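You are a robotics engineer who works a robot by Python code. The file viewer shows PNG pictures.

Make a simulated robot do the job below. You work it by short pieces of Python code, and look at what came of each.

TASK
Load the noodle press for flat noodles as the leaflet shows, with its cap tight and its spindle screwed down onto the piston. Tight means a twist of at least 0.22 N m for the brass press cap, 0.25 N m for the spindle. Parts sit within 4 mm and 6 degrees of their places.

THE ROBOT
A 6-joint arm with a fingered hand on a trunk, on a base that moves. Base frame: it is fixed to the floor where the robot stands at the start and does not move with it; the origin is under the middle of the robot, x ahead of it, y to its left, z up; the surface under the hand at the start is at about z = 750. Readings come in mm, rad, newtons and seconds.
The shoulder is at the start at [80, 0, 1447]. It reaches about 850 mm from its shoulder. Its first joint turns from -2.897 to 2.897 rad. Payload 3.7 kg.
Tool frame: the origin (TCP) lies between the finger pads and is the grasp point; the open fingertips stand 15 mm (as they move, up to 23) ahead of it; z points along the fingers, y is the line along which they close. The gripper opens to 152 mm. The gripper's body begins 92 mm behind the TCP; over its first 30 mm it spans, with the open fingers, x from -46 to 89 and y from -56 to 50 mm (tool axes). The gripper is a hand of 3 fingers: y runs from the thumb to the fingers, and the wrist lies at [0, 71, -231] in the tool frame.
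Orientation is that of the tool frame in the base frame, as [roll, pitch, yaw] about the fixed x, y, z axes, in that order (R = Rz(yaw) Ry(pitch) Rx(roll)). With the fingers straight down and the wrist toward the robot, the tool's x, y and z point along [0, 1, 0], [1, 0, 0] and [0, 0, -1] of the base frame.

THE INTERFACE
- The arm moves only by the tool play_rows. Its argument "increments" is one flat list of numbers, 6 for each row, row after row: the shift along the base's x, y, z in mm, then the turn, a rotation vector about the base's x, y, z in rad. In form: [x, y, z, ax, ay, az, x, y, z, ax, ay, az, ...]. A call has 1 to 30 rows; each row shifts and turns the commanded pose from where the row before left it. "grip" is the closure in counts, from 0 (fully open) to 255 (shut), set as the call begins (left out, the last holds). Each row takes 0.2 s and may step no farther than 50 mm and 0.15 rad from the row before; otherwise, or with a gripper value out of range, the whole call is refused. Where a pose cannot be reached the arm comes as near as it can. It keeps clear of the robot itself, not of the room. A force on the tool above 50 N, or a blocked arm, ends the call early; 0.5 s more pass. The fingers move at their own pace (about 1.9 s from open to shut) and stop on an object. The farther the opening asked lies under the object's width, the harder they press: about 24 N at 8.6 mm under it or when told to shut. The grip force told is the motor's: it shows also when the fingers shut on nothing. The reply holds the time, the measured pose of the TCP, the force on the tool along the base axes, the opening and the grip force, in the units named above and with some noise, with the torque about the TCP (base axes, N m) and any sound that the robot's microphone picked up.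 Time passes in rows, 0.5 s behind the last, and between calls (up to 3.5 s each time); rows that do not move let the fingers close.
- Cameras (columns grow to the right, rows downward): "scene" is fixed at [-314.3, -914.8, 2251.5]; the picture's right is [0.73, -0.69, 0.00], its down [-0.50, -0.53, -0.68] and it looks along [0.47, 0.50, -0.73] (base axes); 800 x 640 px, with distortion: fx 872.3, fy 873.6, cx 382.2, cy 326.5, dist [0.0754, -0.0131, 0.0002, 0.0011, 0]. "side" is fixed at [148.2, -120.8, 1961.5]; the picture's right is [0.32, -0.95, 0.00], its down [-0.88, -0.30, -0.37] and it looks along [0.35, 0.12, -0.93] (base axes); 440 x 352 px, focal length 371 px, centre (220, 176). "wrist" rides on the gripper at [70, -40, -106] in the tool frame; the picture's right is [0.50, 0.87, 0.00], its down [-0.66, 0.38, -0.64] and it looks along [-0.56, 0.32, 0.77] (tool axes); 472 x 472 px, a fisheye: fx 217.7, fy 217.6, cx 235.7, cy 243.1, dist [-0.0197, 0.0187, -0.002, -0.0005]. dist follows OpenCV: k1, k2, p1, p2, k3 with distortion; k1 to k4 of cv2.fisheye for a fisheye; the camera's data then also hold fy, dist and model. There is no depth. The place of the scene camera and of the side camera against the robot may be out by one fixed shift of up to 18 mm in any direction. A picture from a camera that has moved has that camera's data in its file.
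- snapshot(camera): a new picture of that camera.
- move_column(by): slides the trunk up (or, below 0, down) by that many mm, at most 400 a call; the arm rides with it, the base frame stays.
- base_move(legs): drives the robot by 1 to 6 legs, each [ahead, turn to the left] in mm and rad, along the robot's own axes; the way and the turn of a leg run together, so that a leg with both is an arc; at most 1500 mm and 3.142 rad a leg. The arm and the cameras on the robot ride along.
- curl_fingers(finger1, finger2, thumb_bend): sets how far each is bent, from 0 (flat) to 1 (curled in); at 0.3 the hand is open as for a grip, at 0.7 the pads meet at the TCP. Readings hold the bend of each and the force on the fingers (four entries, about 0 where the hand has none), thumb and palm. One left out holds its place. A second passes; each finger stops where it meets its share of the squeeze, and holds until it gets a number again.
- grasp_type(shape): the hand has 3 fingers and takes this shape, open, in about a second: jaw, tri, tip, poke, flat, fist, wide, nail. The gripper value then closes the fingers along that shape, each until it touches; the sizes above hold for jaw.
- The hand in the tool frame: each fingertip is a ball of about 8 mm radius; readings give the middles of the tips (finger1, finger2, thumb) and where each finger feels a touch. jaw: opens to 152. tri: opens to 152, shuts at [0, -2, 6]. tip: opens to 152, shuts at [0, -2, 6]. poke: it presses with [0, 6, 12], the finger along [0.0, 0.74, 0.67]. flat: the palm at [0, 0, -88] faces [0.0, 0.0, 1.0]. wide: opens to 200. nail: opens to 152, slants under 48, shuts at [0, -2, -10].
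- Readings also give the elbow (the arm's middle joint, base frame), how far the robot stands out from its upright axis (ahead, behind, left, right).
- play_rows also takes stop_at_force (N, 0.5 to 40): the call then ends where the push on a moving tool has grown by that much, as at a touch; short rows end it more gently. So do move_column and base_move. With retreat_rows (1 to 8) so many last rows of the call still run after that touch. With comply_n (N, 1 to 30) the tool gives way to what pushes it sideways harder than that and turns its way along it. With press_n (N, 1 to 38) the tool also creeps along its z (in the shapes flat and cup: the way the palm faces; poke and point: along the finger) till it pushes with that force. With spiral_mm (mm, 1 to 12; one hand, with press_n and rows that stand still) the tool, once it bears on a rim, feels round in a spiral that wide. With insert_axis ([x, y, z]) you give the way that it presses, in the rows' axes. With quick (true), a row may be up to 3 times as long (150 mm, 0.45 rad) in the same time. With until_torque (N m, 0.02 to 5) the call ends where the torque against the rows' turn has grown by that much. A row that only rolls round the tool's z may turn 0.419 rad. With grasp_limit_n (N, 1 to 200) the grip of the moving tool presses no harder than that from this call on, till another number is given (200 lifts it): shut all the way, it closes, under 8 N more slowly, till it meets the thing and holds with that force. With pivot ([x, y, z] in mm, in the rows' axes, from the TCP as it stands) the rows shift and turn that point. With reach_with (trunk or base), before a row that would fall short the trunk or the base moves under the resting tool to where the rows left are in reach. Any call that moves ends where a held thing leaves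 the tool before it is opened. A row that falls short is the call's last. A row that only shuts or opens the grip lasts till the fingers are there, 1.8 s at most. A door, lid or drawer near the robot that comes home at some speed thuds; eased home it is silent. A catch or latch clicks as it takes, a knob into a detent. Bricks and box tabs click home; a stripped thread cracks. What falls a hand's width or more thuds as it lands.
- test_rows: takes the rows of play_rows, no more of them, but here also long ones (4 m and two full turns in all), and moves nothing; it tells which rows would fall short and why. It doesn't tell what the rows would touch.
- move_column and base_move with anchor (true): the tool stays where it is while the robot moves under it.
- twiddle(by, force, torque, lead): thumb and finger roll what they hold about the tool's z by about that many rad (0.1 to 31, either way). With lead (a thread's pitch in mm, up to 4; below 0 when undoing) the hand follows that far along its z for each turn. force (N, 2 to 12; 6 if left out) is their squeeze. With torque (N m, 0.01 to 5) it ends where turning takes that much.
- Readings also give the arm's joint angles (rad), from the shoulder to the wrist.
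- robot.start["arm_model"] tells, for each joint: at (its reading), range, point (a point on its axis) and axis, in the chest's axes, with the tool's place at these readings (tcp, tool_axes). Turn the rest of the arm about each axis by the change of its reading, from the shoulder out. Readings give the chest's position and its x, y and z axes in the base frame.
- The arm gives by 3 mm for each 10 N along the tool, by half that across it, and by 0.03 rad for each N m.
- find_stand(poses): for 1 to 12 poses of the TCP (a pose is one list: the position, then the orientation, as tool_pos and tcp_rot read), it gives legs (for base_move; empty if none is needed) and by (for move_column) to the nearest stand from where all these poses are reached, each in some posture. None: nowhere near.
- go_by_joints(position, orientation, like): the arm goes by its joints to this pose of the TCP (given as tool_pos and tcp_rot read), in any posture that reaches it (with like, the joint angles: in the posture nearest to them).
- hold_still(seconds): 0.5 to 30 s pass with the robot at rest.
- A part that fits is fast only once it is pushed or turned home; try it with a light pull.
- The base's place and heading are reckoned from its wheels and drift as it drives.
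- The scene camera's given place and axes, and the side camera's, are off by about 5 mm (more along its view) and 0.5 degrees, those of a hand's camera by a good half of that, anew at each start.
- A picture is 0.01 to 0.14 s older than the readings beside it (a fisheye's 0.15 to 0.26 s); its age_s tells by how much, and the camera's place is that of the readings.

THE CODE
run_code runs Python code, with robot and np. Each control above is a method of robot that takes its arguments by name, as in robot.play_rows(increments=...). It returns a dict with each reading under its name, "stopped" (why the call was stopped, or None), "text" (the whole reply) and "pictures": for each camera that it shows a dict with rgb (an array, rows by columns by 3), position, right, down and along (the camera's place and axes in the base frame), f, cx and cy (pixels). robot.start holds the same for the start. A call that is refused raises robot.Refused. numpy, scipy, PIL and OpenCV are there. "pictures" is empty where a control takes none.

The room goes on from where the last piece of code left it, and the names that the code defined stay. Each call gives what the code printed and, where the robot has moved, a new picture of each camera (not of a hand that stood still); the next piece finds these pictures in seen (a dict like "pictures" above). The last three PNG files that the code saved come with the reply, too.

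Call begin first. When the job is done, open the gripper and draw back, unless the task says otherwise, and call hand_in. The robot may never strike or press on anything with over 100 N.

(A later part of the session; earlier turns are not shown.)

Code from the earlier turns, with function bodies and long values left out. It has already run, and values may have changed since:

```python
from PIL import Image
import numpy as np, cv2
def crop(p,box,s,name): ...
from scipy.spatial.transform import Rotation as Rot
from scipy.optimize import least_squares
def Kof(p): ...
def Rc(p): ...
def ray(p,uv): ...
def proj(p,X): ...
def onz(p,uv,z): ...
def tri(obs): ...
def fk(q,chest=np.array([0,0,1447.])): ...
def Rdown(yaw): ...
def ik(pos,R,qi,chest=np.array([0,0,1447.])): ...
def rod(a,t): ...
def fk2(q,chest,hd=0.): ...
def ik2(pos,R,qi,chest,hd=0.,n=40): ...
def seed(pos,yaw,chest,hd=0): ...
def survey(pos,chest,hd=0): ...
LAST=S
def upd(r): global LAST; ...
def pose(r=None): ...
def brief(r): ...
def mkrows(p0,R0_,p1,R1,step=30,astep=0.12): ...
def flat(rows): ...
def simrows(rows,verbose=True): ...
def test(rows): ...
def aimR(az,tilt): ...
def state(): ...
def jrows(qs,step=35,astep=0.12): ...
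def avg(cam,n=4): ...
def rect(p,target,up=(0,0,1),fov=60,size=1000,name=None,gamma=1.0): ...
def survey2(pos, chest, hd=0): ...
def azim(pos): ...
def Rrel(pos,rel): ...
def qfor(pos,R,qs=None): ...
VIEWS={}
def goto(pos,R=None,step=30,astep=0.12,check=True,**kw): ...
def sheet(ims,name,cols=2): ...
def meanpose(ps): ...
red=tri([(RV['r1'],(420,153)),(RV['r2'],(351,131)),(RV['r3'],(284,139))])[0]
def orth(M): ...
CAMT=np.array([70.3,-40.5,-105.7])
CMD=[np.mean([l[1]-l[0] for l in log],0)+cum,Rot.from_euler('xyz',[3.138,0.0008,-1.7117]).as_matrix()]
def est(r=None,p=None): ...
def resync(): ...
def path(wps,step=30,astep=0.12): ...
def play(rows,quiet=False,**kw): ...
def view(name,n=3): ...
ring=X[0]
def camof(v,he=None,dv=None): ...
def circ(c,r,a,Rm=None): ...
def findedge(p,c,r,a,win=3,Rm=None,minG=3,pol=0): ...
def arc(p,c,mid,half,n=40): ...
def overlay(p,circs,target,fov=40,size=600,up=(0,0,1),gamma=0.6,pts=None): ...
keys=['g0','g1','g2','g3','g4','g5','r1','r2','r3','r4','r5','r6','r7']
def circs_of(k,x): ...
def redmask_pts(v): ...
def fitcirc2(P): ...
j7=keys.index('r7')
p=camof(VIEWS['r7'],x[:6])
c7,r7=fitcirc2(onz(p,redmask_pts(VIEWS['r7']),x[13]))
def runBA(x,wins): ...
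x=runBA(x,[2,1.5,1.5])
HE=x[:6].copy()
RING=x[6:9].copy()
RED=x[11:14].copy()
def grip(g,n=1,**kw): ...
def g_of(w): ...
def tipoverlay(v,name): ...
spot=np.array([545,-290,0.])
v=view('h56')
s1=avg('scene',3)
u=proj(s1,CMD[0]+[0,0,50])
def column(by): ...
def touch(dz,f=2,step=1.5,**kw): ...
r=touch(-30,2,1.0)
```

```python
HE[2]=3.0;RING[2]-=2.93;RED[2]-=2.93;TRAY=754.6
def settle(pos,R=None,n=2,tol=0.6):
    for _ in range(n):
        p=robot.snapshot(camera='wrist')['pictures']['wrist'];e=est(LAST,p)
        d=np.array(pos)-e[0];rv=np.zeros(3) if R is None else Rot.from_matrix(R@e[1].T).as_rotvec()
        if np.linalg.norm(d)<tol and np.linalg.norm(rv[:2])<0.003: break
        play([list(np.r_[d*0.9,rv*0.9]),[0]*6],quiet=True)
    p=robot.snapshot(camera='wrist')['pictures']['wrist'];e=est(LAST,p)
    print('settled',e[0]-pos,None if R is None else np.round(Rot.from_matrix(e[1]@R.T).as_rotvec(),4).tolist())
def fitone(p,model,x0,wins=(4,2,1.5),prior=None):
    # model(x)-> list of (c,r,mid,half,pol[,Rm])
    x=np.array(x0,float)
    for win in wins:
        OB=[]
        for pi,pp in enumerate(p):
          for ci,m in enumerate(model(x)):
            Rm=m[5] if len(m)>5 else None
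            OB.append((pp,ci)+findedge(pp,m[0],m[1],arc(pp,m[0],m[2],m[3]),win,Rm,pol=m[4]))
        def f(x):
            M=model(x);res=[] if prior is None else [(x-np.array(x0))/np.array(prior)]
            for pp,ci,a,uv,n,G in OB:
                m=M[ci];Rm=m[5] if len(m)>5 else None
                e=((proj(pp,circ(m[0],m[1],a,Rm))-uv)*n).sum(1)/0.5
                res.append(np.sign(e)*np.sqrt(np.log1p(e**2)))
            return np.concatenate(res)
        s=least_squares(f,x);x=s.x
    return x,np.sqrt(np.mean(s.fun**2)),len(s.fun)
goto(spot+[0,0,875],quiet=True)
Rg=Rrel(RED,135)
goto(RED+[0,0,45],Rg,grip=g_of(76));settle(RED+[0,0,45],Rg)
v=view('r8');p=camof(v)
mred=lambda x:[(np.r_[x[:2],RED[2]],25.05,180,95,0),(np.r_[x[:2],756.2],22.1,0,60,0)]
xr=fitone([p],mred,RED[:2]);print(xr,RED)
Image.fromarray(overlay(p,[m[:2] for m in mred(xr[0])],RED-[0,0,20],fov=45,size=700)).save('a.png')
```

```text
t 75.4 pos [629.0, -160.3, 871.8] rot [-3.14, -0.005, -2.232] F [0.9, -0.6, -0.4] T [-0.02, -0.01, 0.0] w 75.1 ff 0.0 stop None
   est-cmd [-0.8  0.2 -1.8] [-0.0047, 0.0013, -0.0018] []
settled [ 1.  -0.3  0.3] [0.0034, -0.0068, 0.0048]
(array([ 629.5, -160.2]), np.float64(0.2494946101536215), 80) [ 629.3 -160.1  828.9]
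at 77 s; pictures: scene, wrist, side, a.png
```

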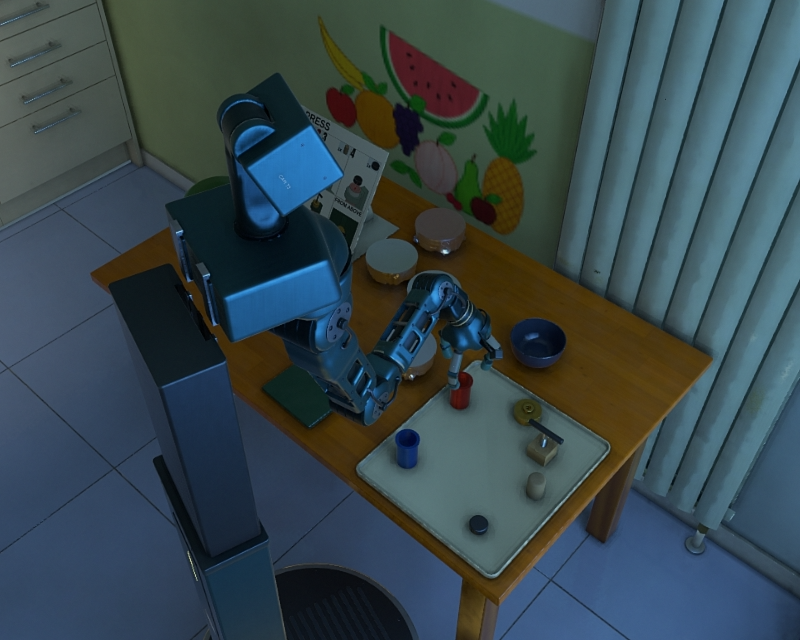

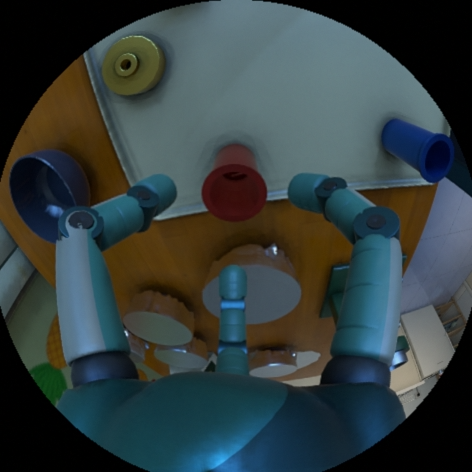

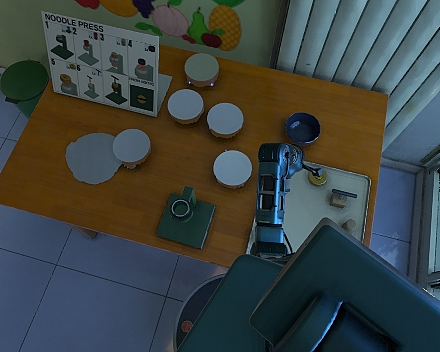

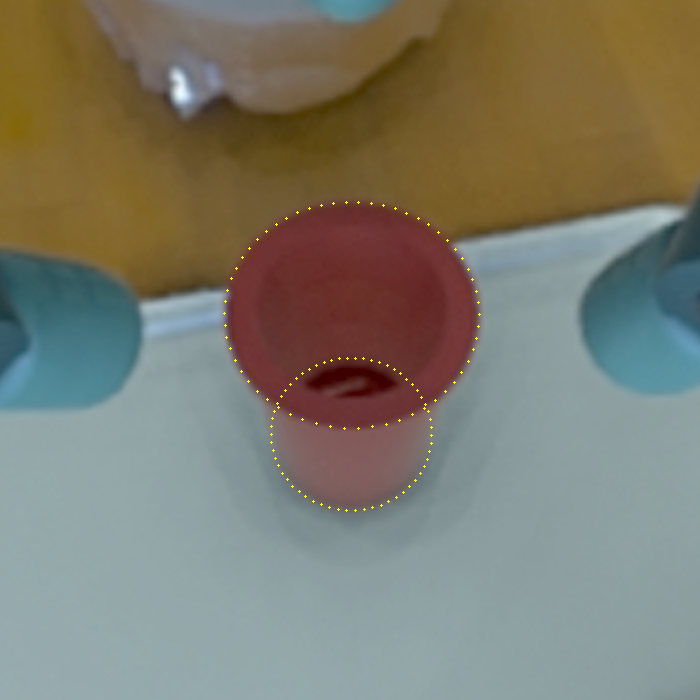

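```python
tg=np.r_[RED[:2],822.5]
goto(CMD[0]+(tg-est()[0]),Rg,step=10,stop_at_force=5)
settle(tg,None,n=1,tol=0.8)
v=view('r9');print(fitone([camof(v)],mred,RED[:2]),v['tool'][0])
r=grip(g_of(50),2)
r=grip(255,6,grasp_limit_n=10);print(r['text'])
v=view('r10');print(fitone([camof(v)],mred,RED[:2]),v['tool'][0])
Image.fromarray(overlay(camof(v),[m[:2] for m in mred(RED)],RED-[0,0,20],fov=65,size=800)).save('a.png')
```

```text
t 79.3 pos [628.8, -160.8, 823.0] rot [-3.141, 0.002, -2.233] F [0.9, 0.6, -0.4] T [0.0, 0.04, -0.01] w 75.1 ff 0.0 stop None
   est-cmd [-0.   1.   0.4] [0.0007, -0.0017, -0.0016] []
settled [ 0.5  0.2 -0.1] None
(array([ 629.5, -159.5]), np.float64(0.5153044476798679), 80) [ 629.9 -159.9  822.5]
t 81.7 pos [630.4, -160.3, 823.4] rot [-3.141, 0.004, -2.233] F [0.4, -1.1, -0.3] T [0.02, 0.02, 0.01] w 49.8 ff 0.1 stop None
   est-cmd [1.  0.5 0.5] [0.0011, -0.0017, -0.0024] []
t 83.7 pos [630.4, -160.3, 823.1] rot [-3.141, 0.002, -2.233] F [0.0, 0.2, -0.7] T [0.01, -0.02, 0.02] w 40.5 ff 10.3 stop None
   est-cmd [1.2 0.6 0.4] [0.0005, -0.0019, -0.0019] []
t: 83.7
tool_pos: [630.4, -160.3, 823.1]
tcp_rot: [-3.141, 0.002, -2.233]
ft_force: [0.0, 0.2, -0.7]
mean force: [0.16, -0.1, 0.07]
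ft_torque: [0.01, -0.02, 0.02]
width: 40.5
finger_force: 10.3
shape: jaw
bend: [0.6, 0.6, 0.59]
finger forces: [8.4, 8.7, 0.0, 0.0, 9.0, 0.0]
fingertips: [[23.2, 12.4, 5.3], [-25.1, 14.2, 6.1], [0.3, -27.0, 5.7]]
touch: [[17.6, 10.5, 5.2], [-20.2, 10.4, 6.5], [-1.2, -22.0, 5.6]]
joint angles: [-0.511, 0.255, 0.0, 1.401, -0.571, -1.239, -2.15]
elbow: [319.7, -184.3, 1063.7]
joints allow a turn about the tool's z of: [5.411, -0.698]
trunk travel left (down, up): [-747.0, 93.0]
robot x, y, heading: [119.5, -191.9, -0.254]
stands out: [549.0, 268.0, 304.0, 304.0]
chest position: [124.6, -194.3, 1387.4]
chest axes: [[0.9679, -0.2514, -0.0001], [0.2514, 0.9679, -0.0001], [0.0001, 0.0001, 1.0]]
(array([ 630. , -158.8]), np.float64(0.7593324738495068), 80) [ 630.1 -159.9  822.4]
at 84 s; pictures: scene, wrist, side, a.png
```

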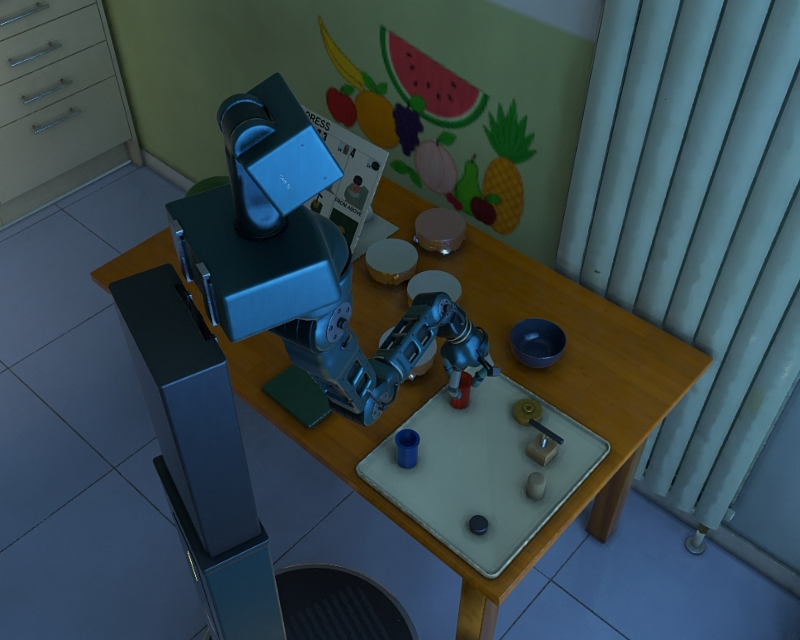

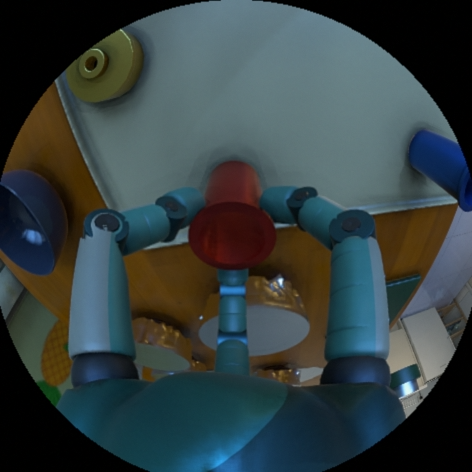

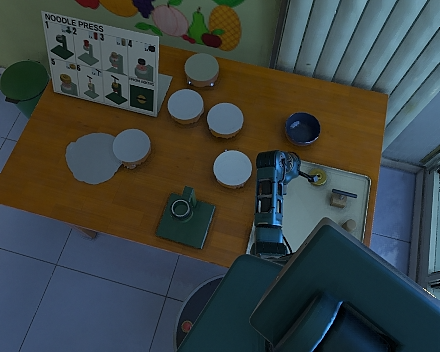

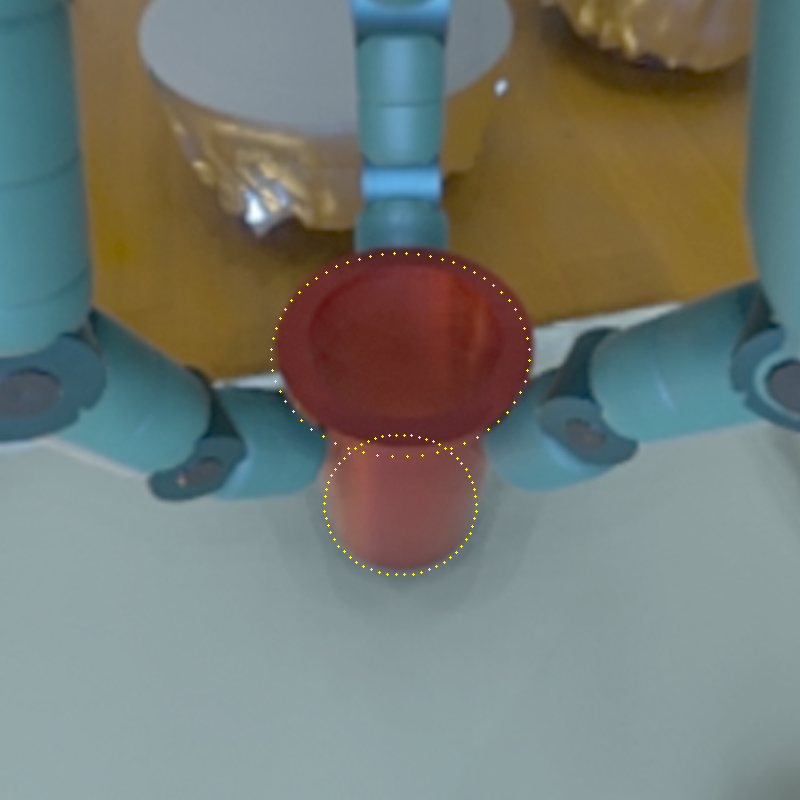

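```python
goto(CMD[0]+[0,0,40],step=8)
v=view('r11')
def toolcam(v):
    w=dict(v);w['tool']=(np.zeros(3),np.diag([1.,-1,-1]));return camof(w)   # frame: x=tool x, y=-tool y, z=-tool z (up)
def tiltR(a,b): return Rot.from_rotvec([-b,a,0]).as_matrix()   # axis leans toward +x by a, +y by b
def mheld(x):
    Rm=tiltR(x[3],x[4]);c=np.array(x[:3]);
    return [(c,25.05,180,100,0,Rm),(c,18.9,0,178,0,Rm),(c-72.7*Rm[:,2],22.1,0,62,0,Rm)]
p=toolcam(v)
xh=fitone([p],mheld,[-1,-0.5,6.4,0,0],prior=[3,3,1,0.05,0.05]);print(np.round(xh[0],4).tolist(),xh[1:])
ims=[overlay(p,[(m[0],m[1],m[5]) for m in mheld(xh[0])],(0,0,-20),fov=50,size=700)]
for k in ('r9','r10'):
    pk=toolcam(VIEWS[k]);xk=fitone([pk],mheld,[-1,-0.5,6.4,0,0],prior=[3,3,1,0.05,0.05]);print(k,np.round(xk[0],4).tolist(),xk[1:])
    if k=='r9': ims.append(overlay(pk,[(m[0],m[1],m[5]) for m in mheld(xk[0])],(0,0,-20),fov=50,size=700))
sheet(ims,'a.png')
print(LAST['fingertips'],LAST['mean force'])
```

```text
t 85.7 pos [629.6, -158.1, 862.4] rot [-3.141, 0.004, -2.231] F [0.3, 0.9, -0.1] T [0.03, 0.02, 0.01] w 40.5 ff 10.1 stop None
   est-cmd [0.5 2.2 0.5] [0.0022, -0.0028, -0.001] []
[-0.6579, -0.1225, 7.8522, -0.0071, 0.0063] (np.float64(0.28688946652438496), 124)
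r9 [0.6652, -0.1269, 7.4096, 0.0021, 0.0025] (np.float64(0.3505381231817536), 120)
r10 [-0.6245, -0.1262, 7.9126, -0.0083, 0.0054] (np.float64(0.3378953733346343), 118)
[[23.2, 12.4, 5.3], [-24.1, 14.2, 6.7], [0.3, -27.0, 5.7]] [-0.11, -0.19, -0.84]
at 86 s; pictures: scene, wrist, side, a.png
```

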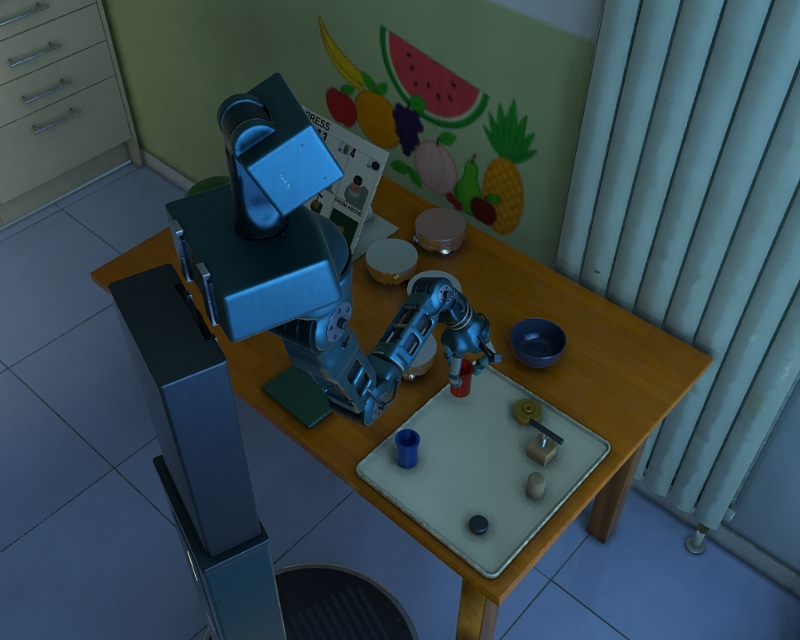

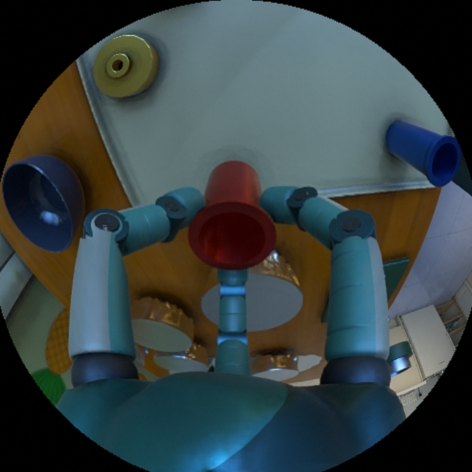

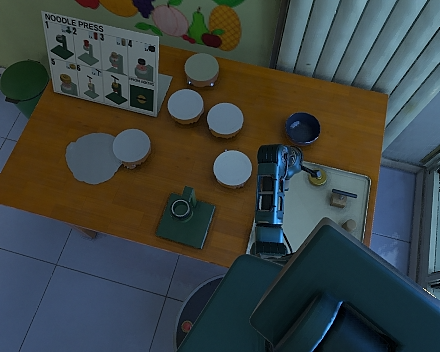

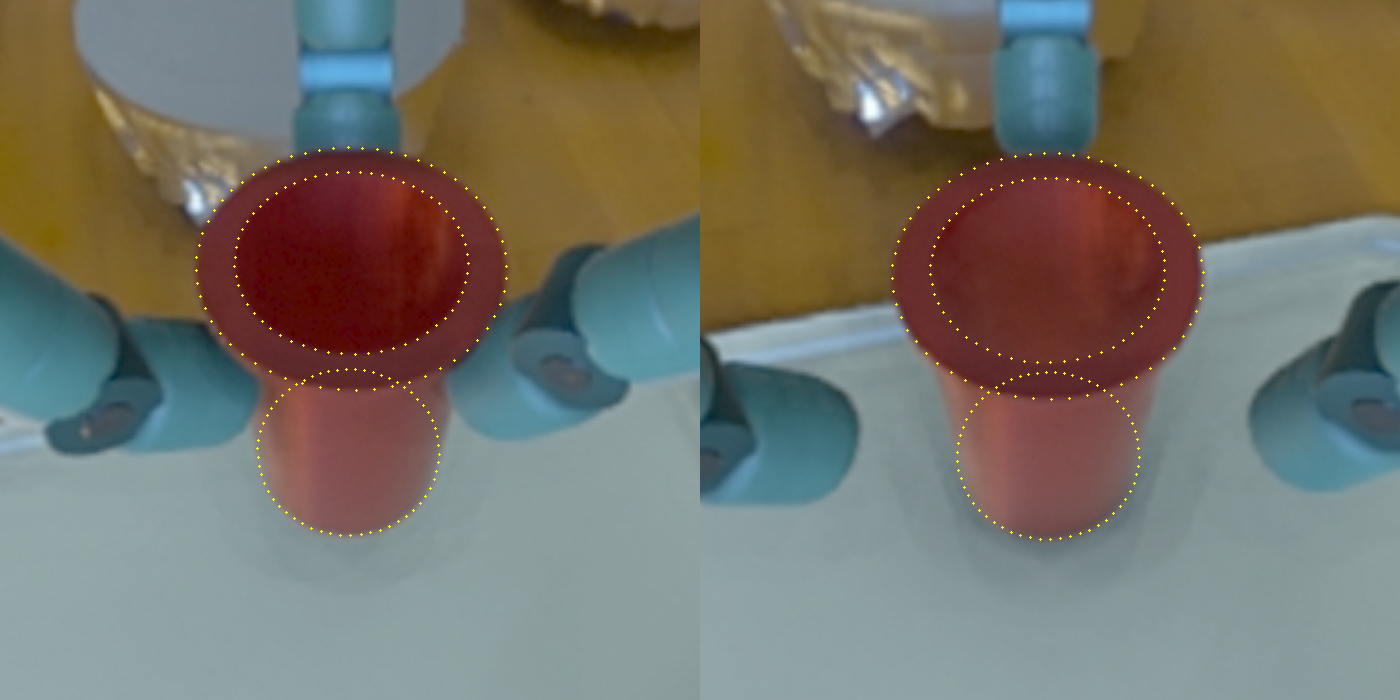

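```python
column(70);resync()
goto(np.r_[CMD[0][:2],1020],Rg,step=20,quiet=True)
Rp=Rrel(RING,135)
goto(np.r_[RING[:2],1020],Rp,step=25)
goto(np.r_[RING[:2],1000],Rp,step=10);
v=view('i0');p=toolcam(v)
xh=fitone([p],mheld,xh[0],prior=[3,3,1,0.05,0.05]);print(np.round(xh[0],4).tolist(),xh[1:])
def toUp(v,X):
    t,R=v['tool'];return (R.T@(np.array(X)-t))*[1,-1,-1]
rr=toUp(v,RING);print('ring in hand frame',rr)
Image.fromarray(overlay(p,[(m[0],m[1],m[5]) for m in mheld(xh[0])]+[(rr,25.73),(rr,22.46)],(0,0,-50),fov=45,size=900)).save('a.png')
```

```text
t 87.6 pos [629.6, -159.2, 931.4] rot [-3.141, 0.004, -2.233] F [-0.3, -0.7, -0.6] T [-0.01, -0.01, 0.02] w 39.9 ff 9.7 stop None
   chest [125.0, -194.5, 1456.6] est-cmd [ 0.5  1.4 -0.8]
t 92.5 pos [410.9, 92.7, 1021.7] rot [-3.141, -0.006, -1.379] F [-0.2, 1.3, -0.9] T [-0.02, -0.01, -0.03] w 40.2 ff 9.7 stop None
   est-cmd [ 0.1 -0.3  2. ] [-0.0047, -0.0018, 0.0004] []
t 93.6 pos [412.1, 93.9, 1002.1] rot [-3.141, -0.006, -1.381] F [-0.8, -0.4, -0.7] T [-0.01, 0.01, 0.0] w 40.2 ff 10.0 stop None
   est-cmd [0.6 0.3 1.6] [-0.0056, -0.0007, -0.0013] []
[-0.25, 0.1155, 7.7623, 0.0034, 0.0126] (np.float64(0.33647704731688516), 123)
ring in hand frame [ -0.4  -0.2 -81.2]
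at 94 s; pictures: scene, wrist, side, a.png
```

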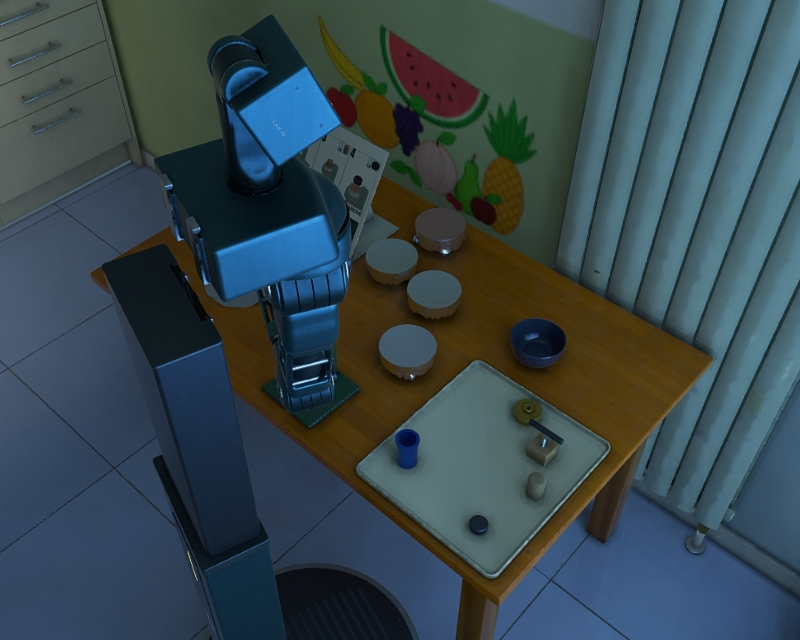

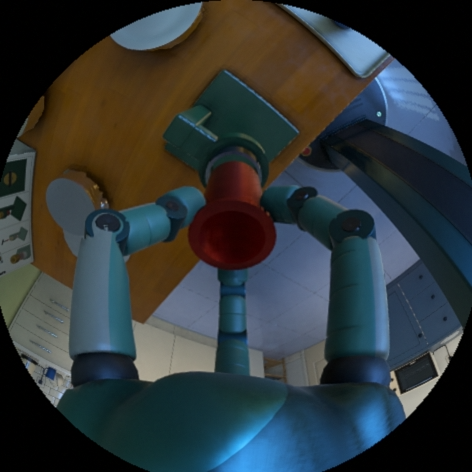

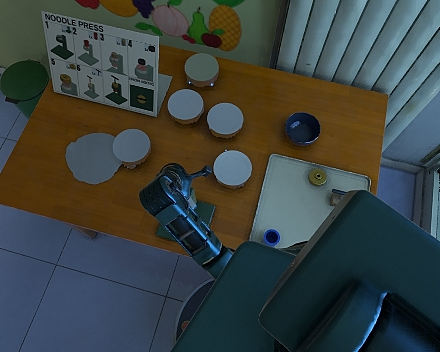

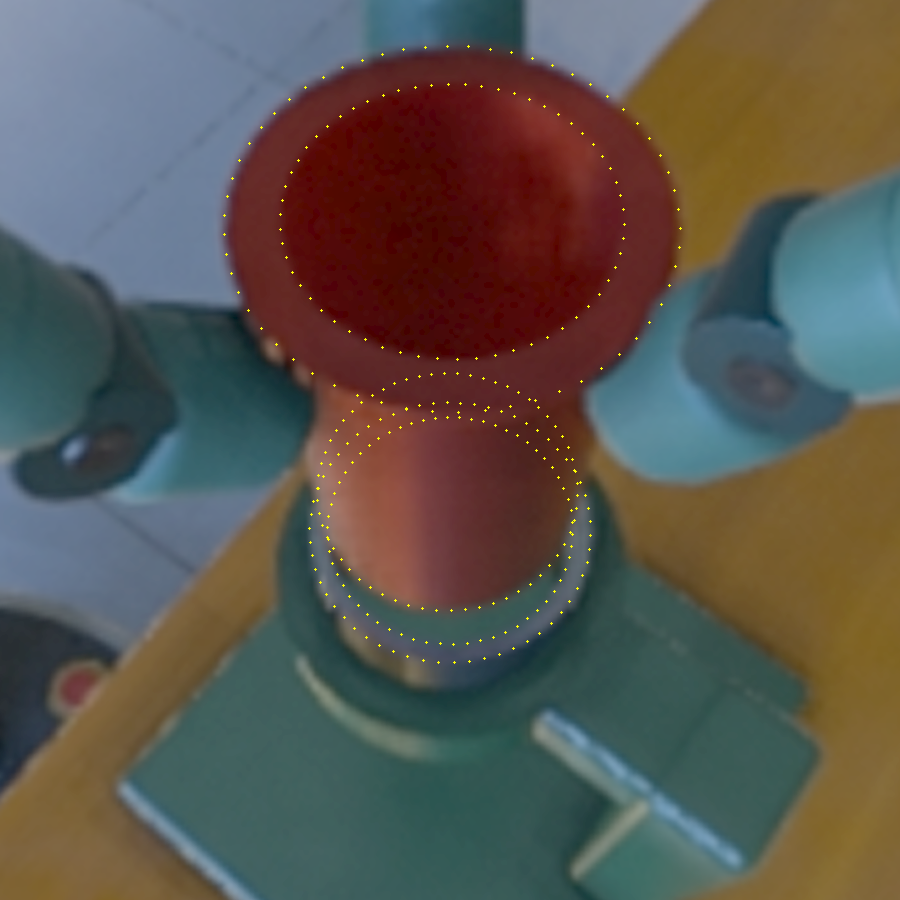

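```python
def fromUp(v,X):
    t,R=v['tool'];return t+R@(np.array(X)*[1,-1,-1])
xb=np.array([-0.45,0,7.8,-0.002,0.009])
bot=xb[:3]-72.7*tiltR(*xb[3:])[:,2]
B=fromUp(v,bot);T=fromUp(v,xb[:3]);print(B,T,RING)
d=RING-B;d[2]=-10;print(np.round(d,2).tolist())
play([list(np.r_[d/2,0,0,0])]*2)
v=view('i1');print(fromUp(v,bot)-RING)
r=touch(-22,3,1.0);print(r.get('mean force'),r['finger forces'],r.get('touch'))
v=view('i2');print(fromUp(v,bot)-RING)
p=toolcam(v);rr=toUp(v,RING)
Image.fromarray(overlay(p,[(m[0],m[1],m[5]) for m in mheld(xb)]+[(rr,25.73),(rr,22.46)],(0,0,-40),fov=45,size=800)).save('a.png')
```

```text
[410.2  93.9 936.6] [ 410.7   94.6 1009.2] [410.6  94.  920.3]
[0.41, 0.08, -10.0]
t 95.0 pos [412.1, 94.0, 990.0] rot [-3.141, -0.006, -1.379] F [-0.2, 0.1, -0.3] T [0.02, 0.0, 0.01] w 40.3 ff 9.3 stop None
   est-cmd [ 0.4 -0.2  0.1] [-0.0058, -0.0008, -0.0002] []
[ 0.1 -0.4  5.4]
t 100.5 pos [411.1, 94.1, 967.7] rot [-3.141, -0.006, -1.381] F [-0.2, 0.1, -1.2] T [0.0, -0.02, -0.04] w 40.1 ff 9.8 stop None
   est-cmd [-0.5 -0.2 -0. ] [-0.0058, -0.0006, -0.0013] []
None [6.7, 9.5, 0.0, 0.0, 9.7, 0.0] [[18.5, 11.0, 5.9], [-19.9, 11.2, 6.4], [-0.8, -21.5, 4.5]]
[ -0.2  -0.4 -16.7]
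at 101 s; pictures: scene, wrist, side, a.png
```

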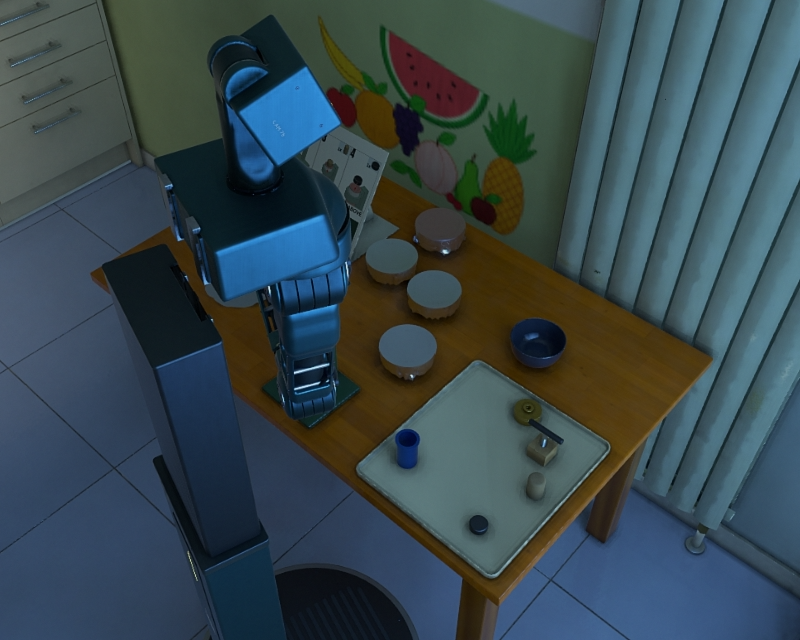

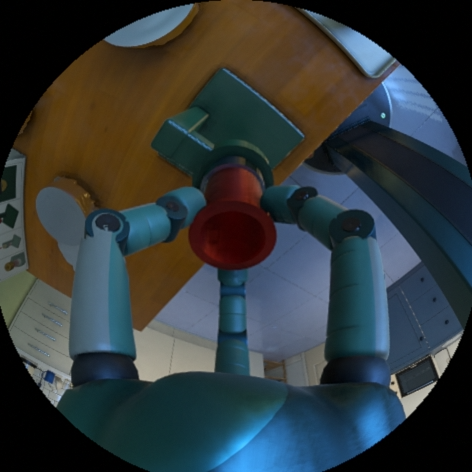

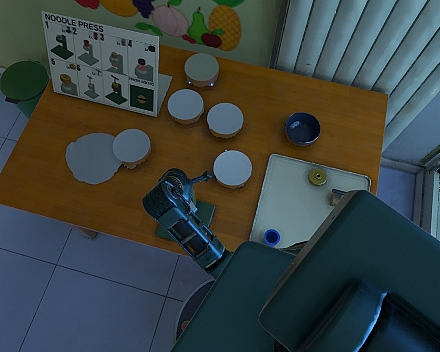

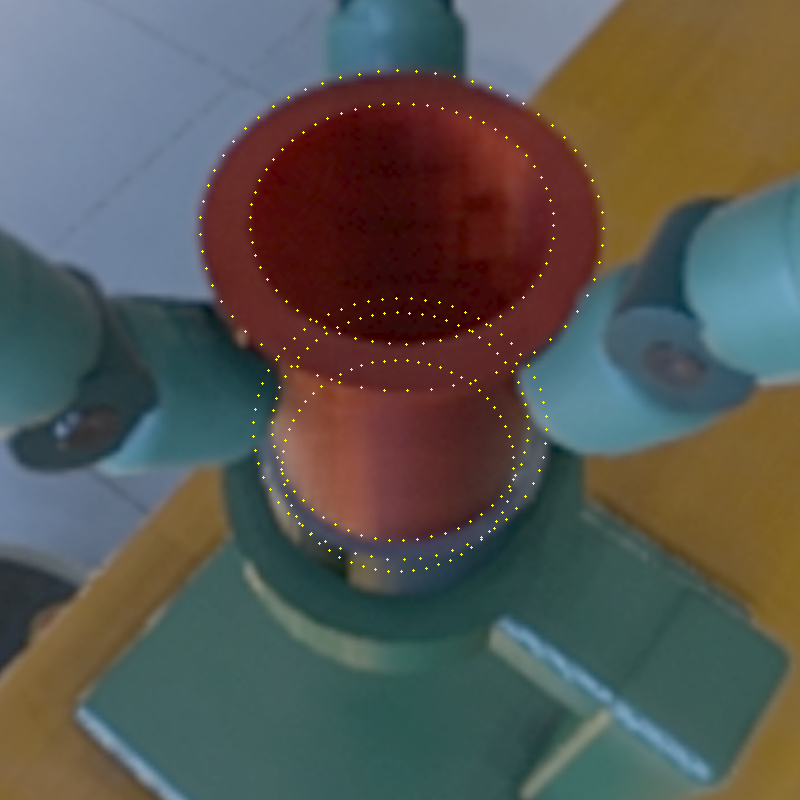

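```python
r=touch(-33,3,1.5);print(r['finger forces'],r.get('touch'))
v=view('i3');print(fromUp(v,bot)-RING,LAST['mean force'])
p=toolcam(v);rr=toUp(v,RING)
Image.fromarray(overlay(p,[(rr,25.73)],(0,0,-10),fov=55,size=800)).save('a.png')
```

```text
t 105.9 pos [410.9, 93.2, 934.9] rot [-3.141, -0.006, -1.381] F [0.6, -0.9, -0.8] T [0.02, -0.01, 0.01] w 40.1 ff 9.6 stop None
   est-cmd [-0.8 -0.4  0.2] [-0.0062, -0.0006, -0.0007] []
[6.7, 9.3, 0.1, 0.1, 9.3, 0.0] [[18.6, 11.2, 6.3], [-20.4, 11.2, 5.7], [-0.8, -22.4, 4.5]]
[ -0.9  -0.2 -49.5] [0.07, 0.0, -0.77]
at 106 s; pictures: scene, wrist, side, a.png
```

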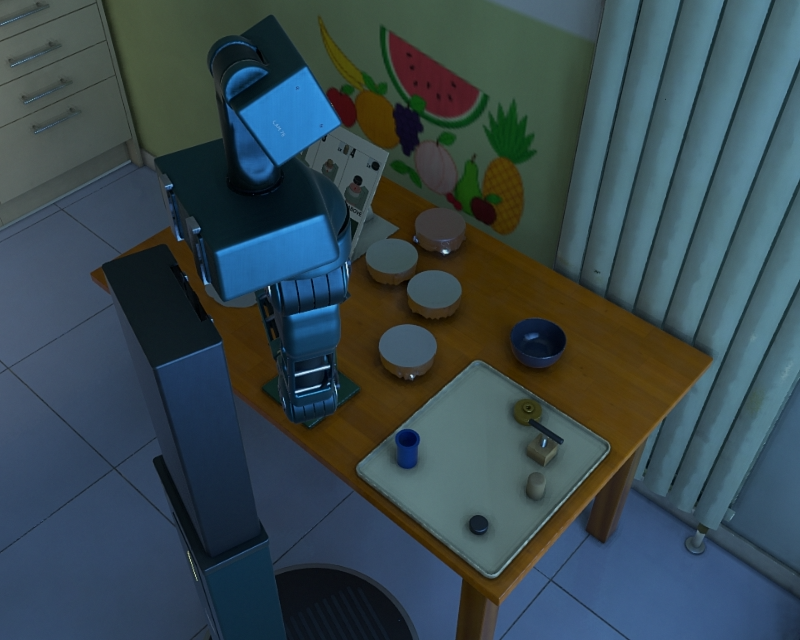

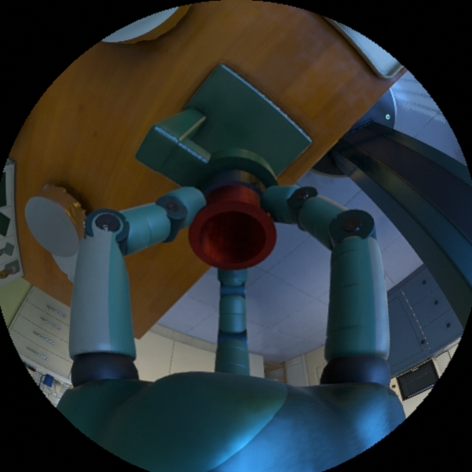

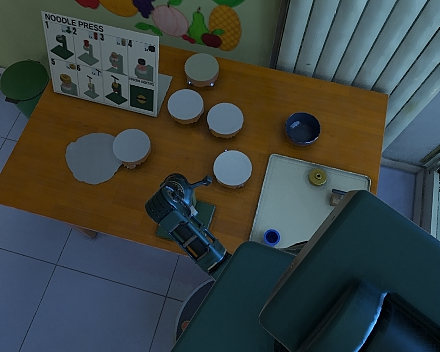

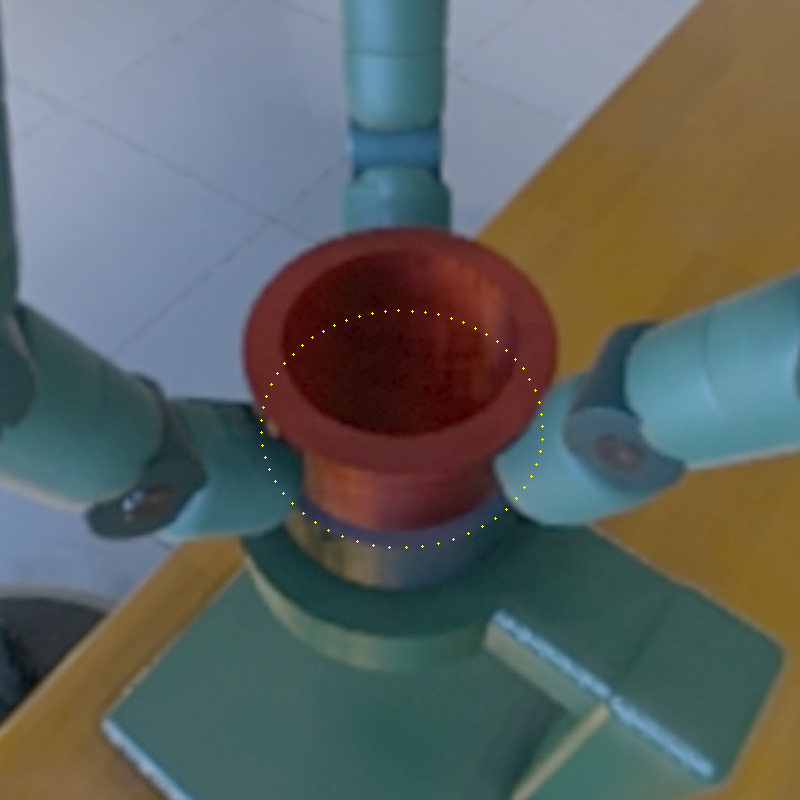

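```python
r=touch(-5,2,0.7)
r=grip(g_of(46),3);print(r['finger forces'])
v=view('i4')
r=touch(-3,2,0.7)
r=grip(g_of(66),4);print(r['text'])
goto(np.r_[CMD[0][:2],960],step=10)
v=view('i5');p=camof(v)
mtop=lambda x:[(x[:3],25.05,180,100,0),(x[:3],18.9,0,178,0)]
xt=fitone([p],mtop,RING+[0,0,2]);print(xt)
sheet([rect(camof(VIEWS['i4']),RING,fov=50,size=700,gamma=0.6)['rgb'],overlay(p,[m[:2] for m in mtop(xt[0])],RING,fov=40,size=700)],'a.png')
```

```text
t 107.9 pos [411.6, 93.4, 933.4] rot [-3.141, -0.006, -1.381] F [0.3, -0.2, 0.9] T [0.02, -0.03, -0.01] w 40.2 ff 10.2 stop stopped in row 5: the force on the tool changed by as much as was asked; the commanded pose now lies on the row's line, as far along as the tool got
   est-cmd [0. 0. 0.] [0.0, 0.0, 0.0] []
t 109.2 pos [411.2, 93.8, 932.4] rot [-3.141, -0.006, -1.381] F [-0.7, 0.4, -0.6] T [0.0, 0.01, -0.02] w 46.2 ff 0.0 stop None
   est-cmd [-0.7 -0.2 -0.7] [-0.0007, -0.0002, 0.0009] []
[0.2, 0.5, 0.0, 0.1, 0.4, 0.0]
t 111.0 pos [411.0, 93.6, 930.7] rot [-3.141, -0.006, -1.379] F [0.3, -0.6, 0.5] T [-0.05, 0.0, -0.01] w 46.2 ff 0.1 stop None
   est-cmd [-0.8  0.2  0.5] [-0.0007, -0.0002, 0.0011] []
t 112.3 pos [410.8, 93.6, 930.2] rot [-3.141, -0.006, -1.381] F [0.4, 0.2, 0.0] T [0.01, -0.02, 0.0] w 65.4 ff 0.0 stop None
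   est-cmd [-0.8  0.4  0.2] [-0.0, -0.0007, 0.0006] []
t: 112.3
tool_pos: [410.8, 93.6, 930.2]
tcp_rot: [-3.141, -0.006, -1.381]
ft_force: [0.4, 0.2, 0.0]
mean force: [0.19, 0.15, 0.11]
ft_torque: [0.01, -0.02, 0.0]
width: 65.4
finger_force: 0.0
shape: jaw
bend: [0.52, 0.52, 0.53]
finger forces: [0.1, 0.0, 0.1, 0.0, 0.1, 0.0]
fingertips: [[35.9, 21.0, 6.8], [-36.4, 20.9, 7.1], [-0.4, -42.1, 6.7]]
joint angles: [-1.388, 0.093, 0.0, 1.77, -0.555, -1.431, -2.246]
elbow: [231.0, -156.9, 1121.4]
joints allow a turn about the tool's z of: [1.047, -0.524]
trunk travel left (down, up): [-817.0, 23.0]
robot x, y, heading: [119.5, -191.9, -0.254]
stands out: [297.0, 268.0, 403.0, 304.0]
chest position: [124.8, -194.5, 1456.6]
chest axes: [[0.9679, -0.2514, 0.0], [0.2514, 0.9679, -0.0001], [0.0, 0.0001, 1.0]]
t 113.3 pos [409.7, 93.5, 959.4] rot [-3.141, -0.004, -1.379] F [-0.1, -0.5, -0.6] T [-0.01, -0.04, -0.02] w 65.3 ff 0.0 stop None
   est-cmd [-1.8 -0.6 -0.5] [0.0008, -0.0003, 0.001] []
(array([411. ,  94.6, 923.8]), np.float64(0.48543858241774246), 77)
at 114 s; pictures: scene, wrist, side, a.png
```

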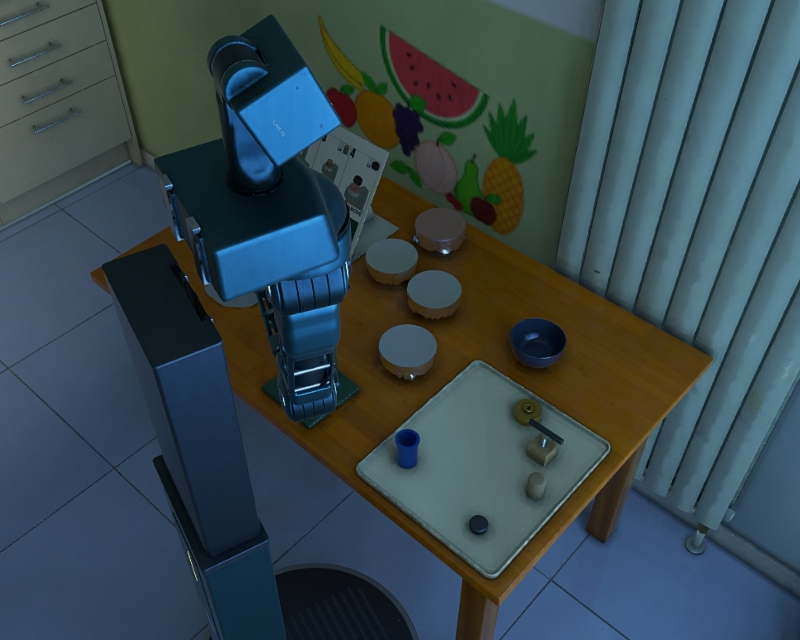

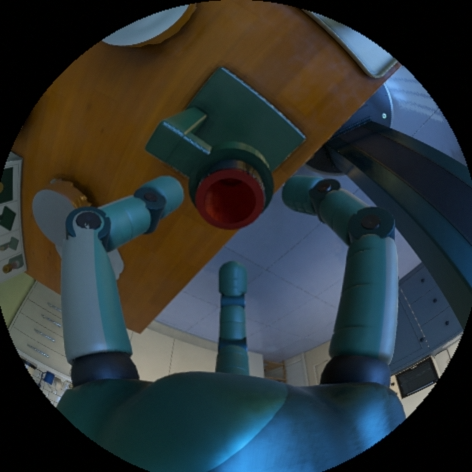

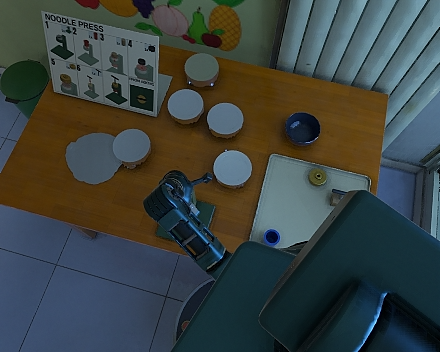

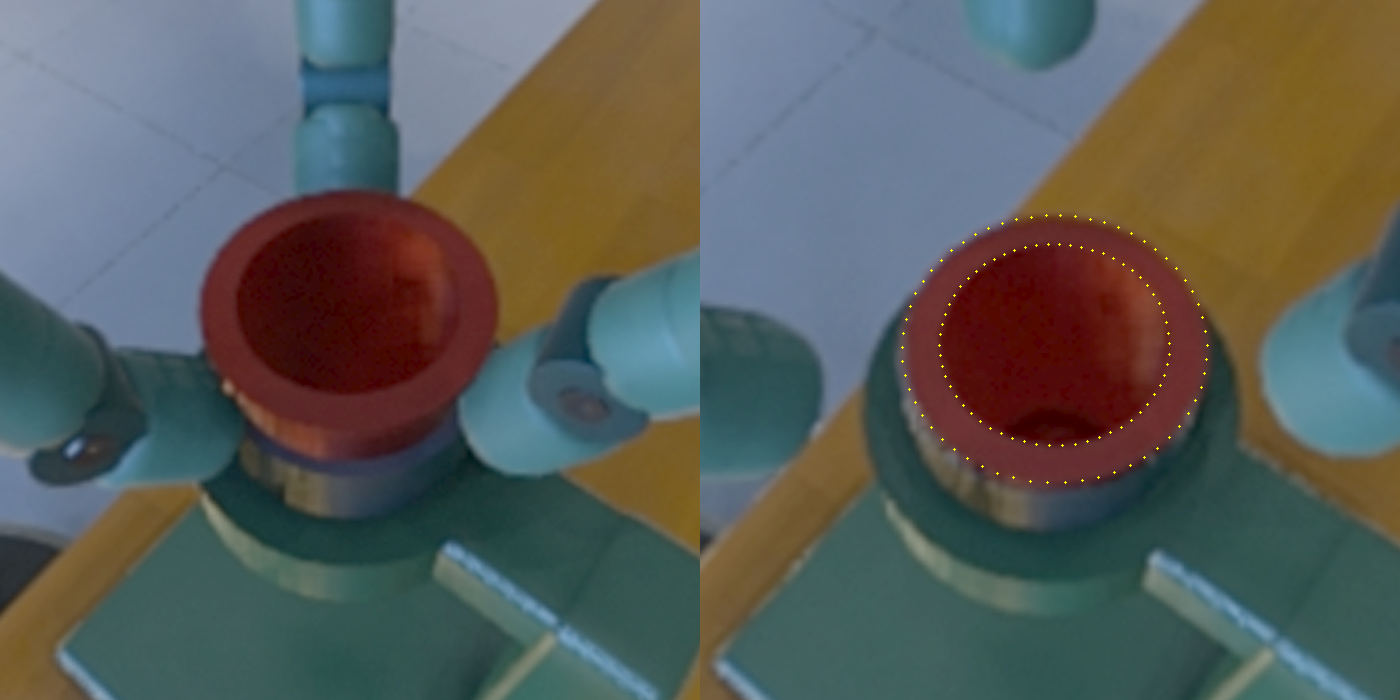

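```python
BAR=np.array([410.8,94.2,923.4])
goto(np.r_[CMD[0][:2],1000],quiet=True)
DO=np.array([560,-425,805.]);PI=np.array([421,-402,770.])
goto((560,-150,1000),Rrel((560,-150,0),135),quiet=True)
goto((555,-380,960),Rrel(DO,135),quiet=True)
column(-70);resync()
goto(DO+[0,0,60],Rrel(DO,165));view('d0')
goto(DO+[0,0,60],Rrel(DO,90));view('d1')
R=Rrel(DO,130);off=R@CAMT
goto(DO+[-off[0]*.8,-off[1]*.8,65],R);view('d2')
RV={k:rect(camof(VIEWS[k]),DO-[0,0,20],fov=35,size=500,gamma=0.6) for k in ('d0','d1','d2')}
sheet([RV[k]['rgb'] for k in RV],'a.png',3)
```

```text
t 120.7 pos [554.5, -380.0, 891.5] rot [-3.137, 0.004, -2.883] F [0.8, -0.2, -0.9] T [0.01, 0.03, 0.03] w 65.3 ff 0.1 stop None
   chest [125.7, -194.4, 1388.7] est-cmd [-0.4  0.1  1.3]
t 122.3 pos [559.4, -426.0, 864.2] rot [3.14, 0.001, -2.366] F [-0.5, 0.4, 0.6] T [0.0, -0.04, -0.02] w 65.3 ff 0.0 stop None
   est-cmd [-0.7 -0.9 -0.5] [0.001, 0.0004, -0.0006] []
t 125.3 pos [560.7, -425.2, 864.1] rot [3.136, 0.008, 2.604] F [-0.3, -0.8, -0.8] T [0.0, -0.03, -0.05] w 65.3 ff 0.1 stop None
   est-cmd [ 0.4 -0.1 -0.6] [0.0006, -0.0094, -0.0044] []
t 127.4 pos [609.8, -383.3, 869.4] rot [3.134, -0.002, -2.981] F [0.9, 0.2, -0.6] T [-0.02, 0.02, -0.01] w 65.3 ff 0.0 stop None
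   est-cmd [-0.1  0.5 -0.7] [0.0071, 0.0028, -0.0045] []
at 128 s; pictures: scene, wrist, side, a.png
```

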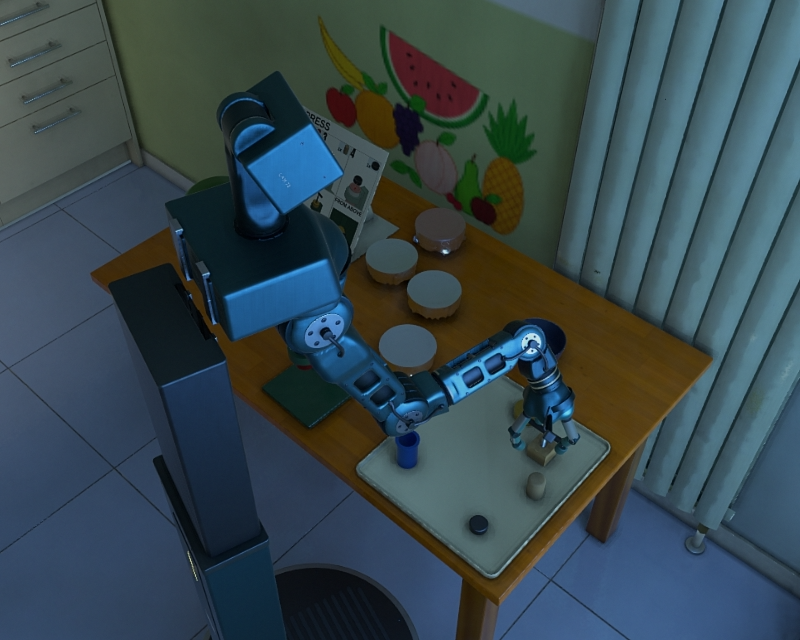

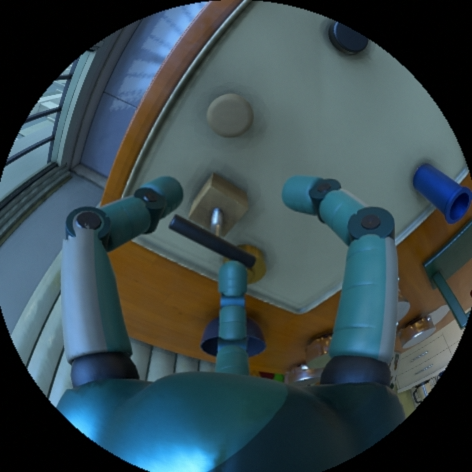

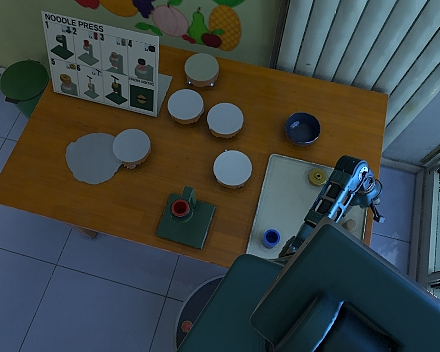

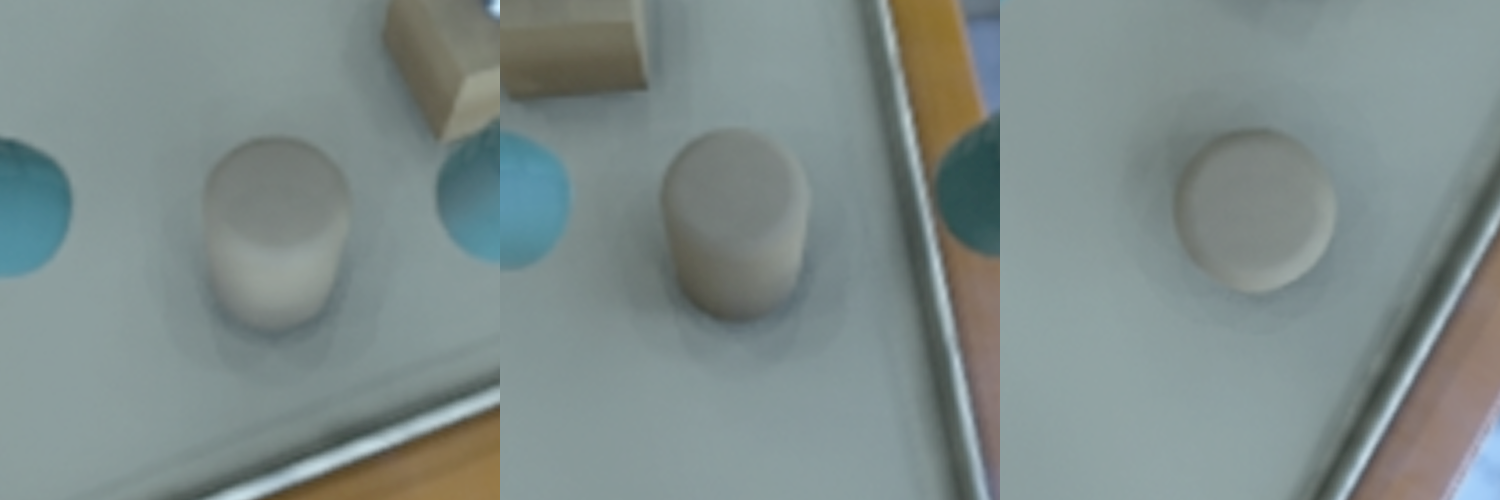

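```python
ps=[camof(VIEWS[k]) for k in ('d0','d1','d2')]
print(tri([(RV['d0'],(277,192)),(RV['d1'],(234,185)),(RV['d2'],(254,205))]))
D0=tri([(RV['d0'],(277,192)),(RV['d1'],(234,185)),(RV['d2'],(254,205))])[0]
mdo=lambda x:[(x[:3],x[3],180,95,0),(np.r_[x[:2],x[4]],x[3],0,60,0)]
xd=fitone(ps[:2],mdo,np.r_[D0[:2],D0[2]-3,17.5,758]);print(xd)
sheet([overlay(p,[m[:2] for m in mdo(xd[0])],DO-[0,0,20],fov=30,size=500) for p in ps],'a.png',3)
RV={k:rect(camof(VIEWS[k]),(650,-380,800),fov=50,size=500,gamma=0.6) for k in ('d0','d1','d2','h56','r0','r2')}
sheet([RV[k]['rgb'] for k in RV],'b.png',3)
```

```text
(array([ 567.4, -421.5,  805.8]), [array([-0.7, -0.1]), array([-0.5,  0.1]), array([ 1.2, -0.2])])
(array([ 567.6, -421.3,  801.4,   17.4,  757.6]), np.float64(0.5603071840657409), 158)
at 128 s; pictures: a.png, b.png
```

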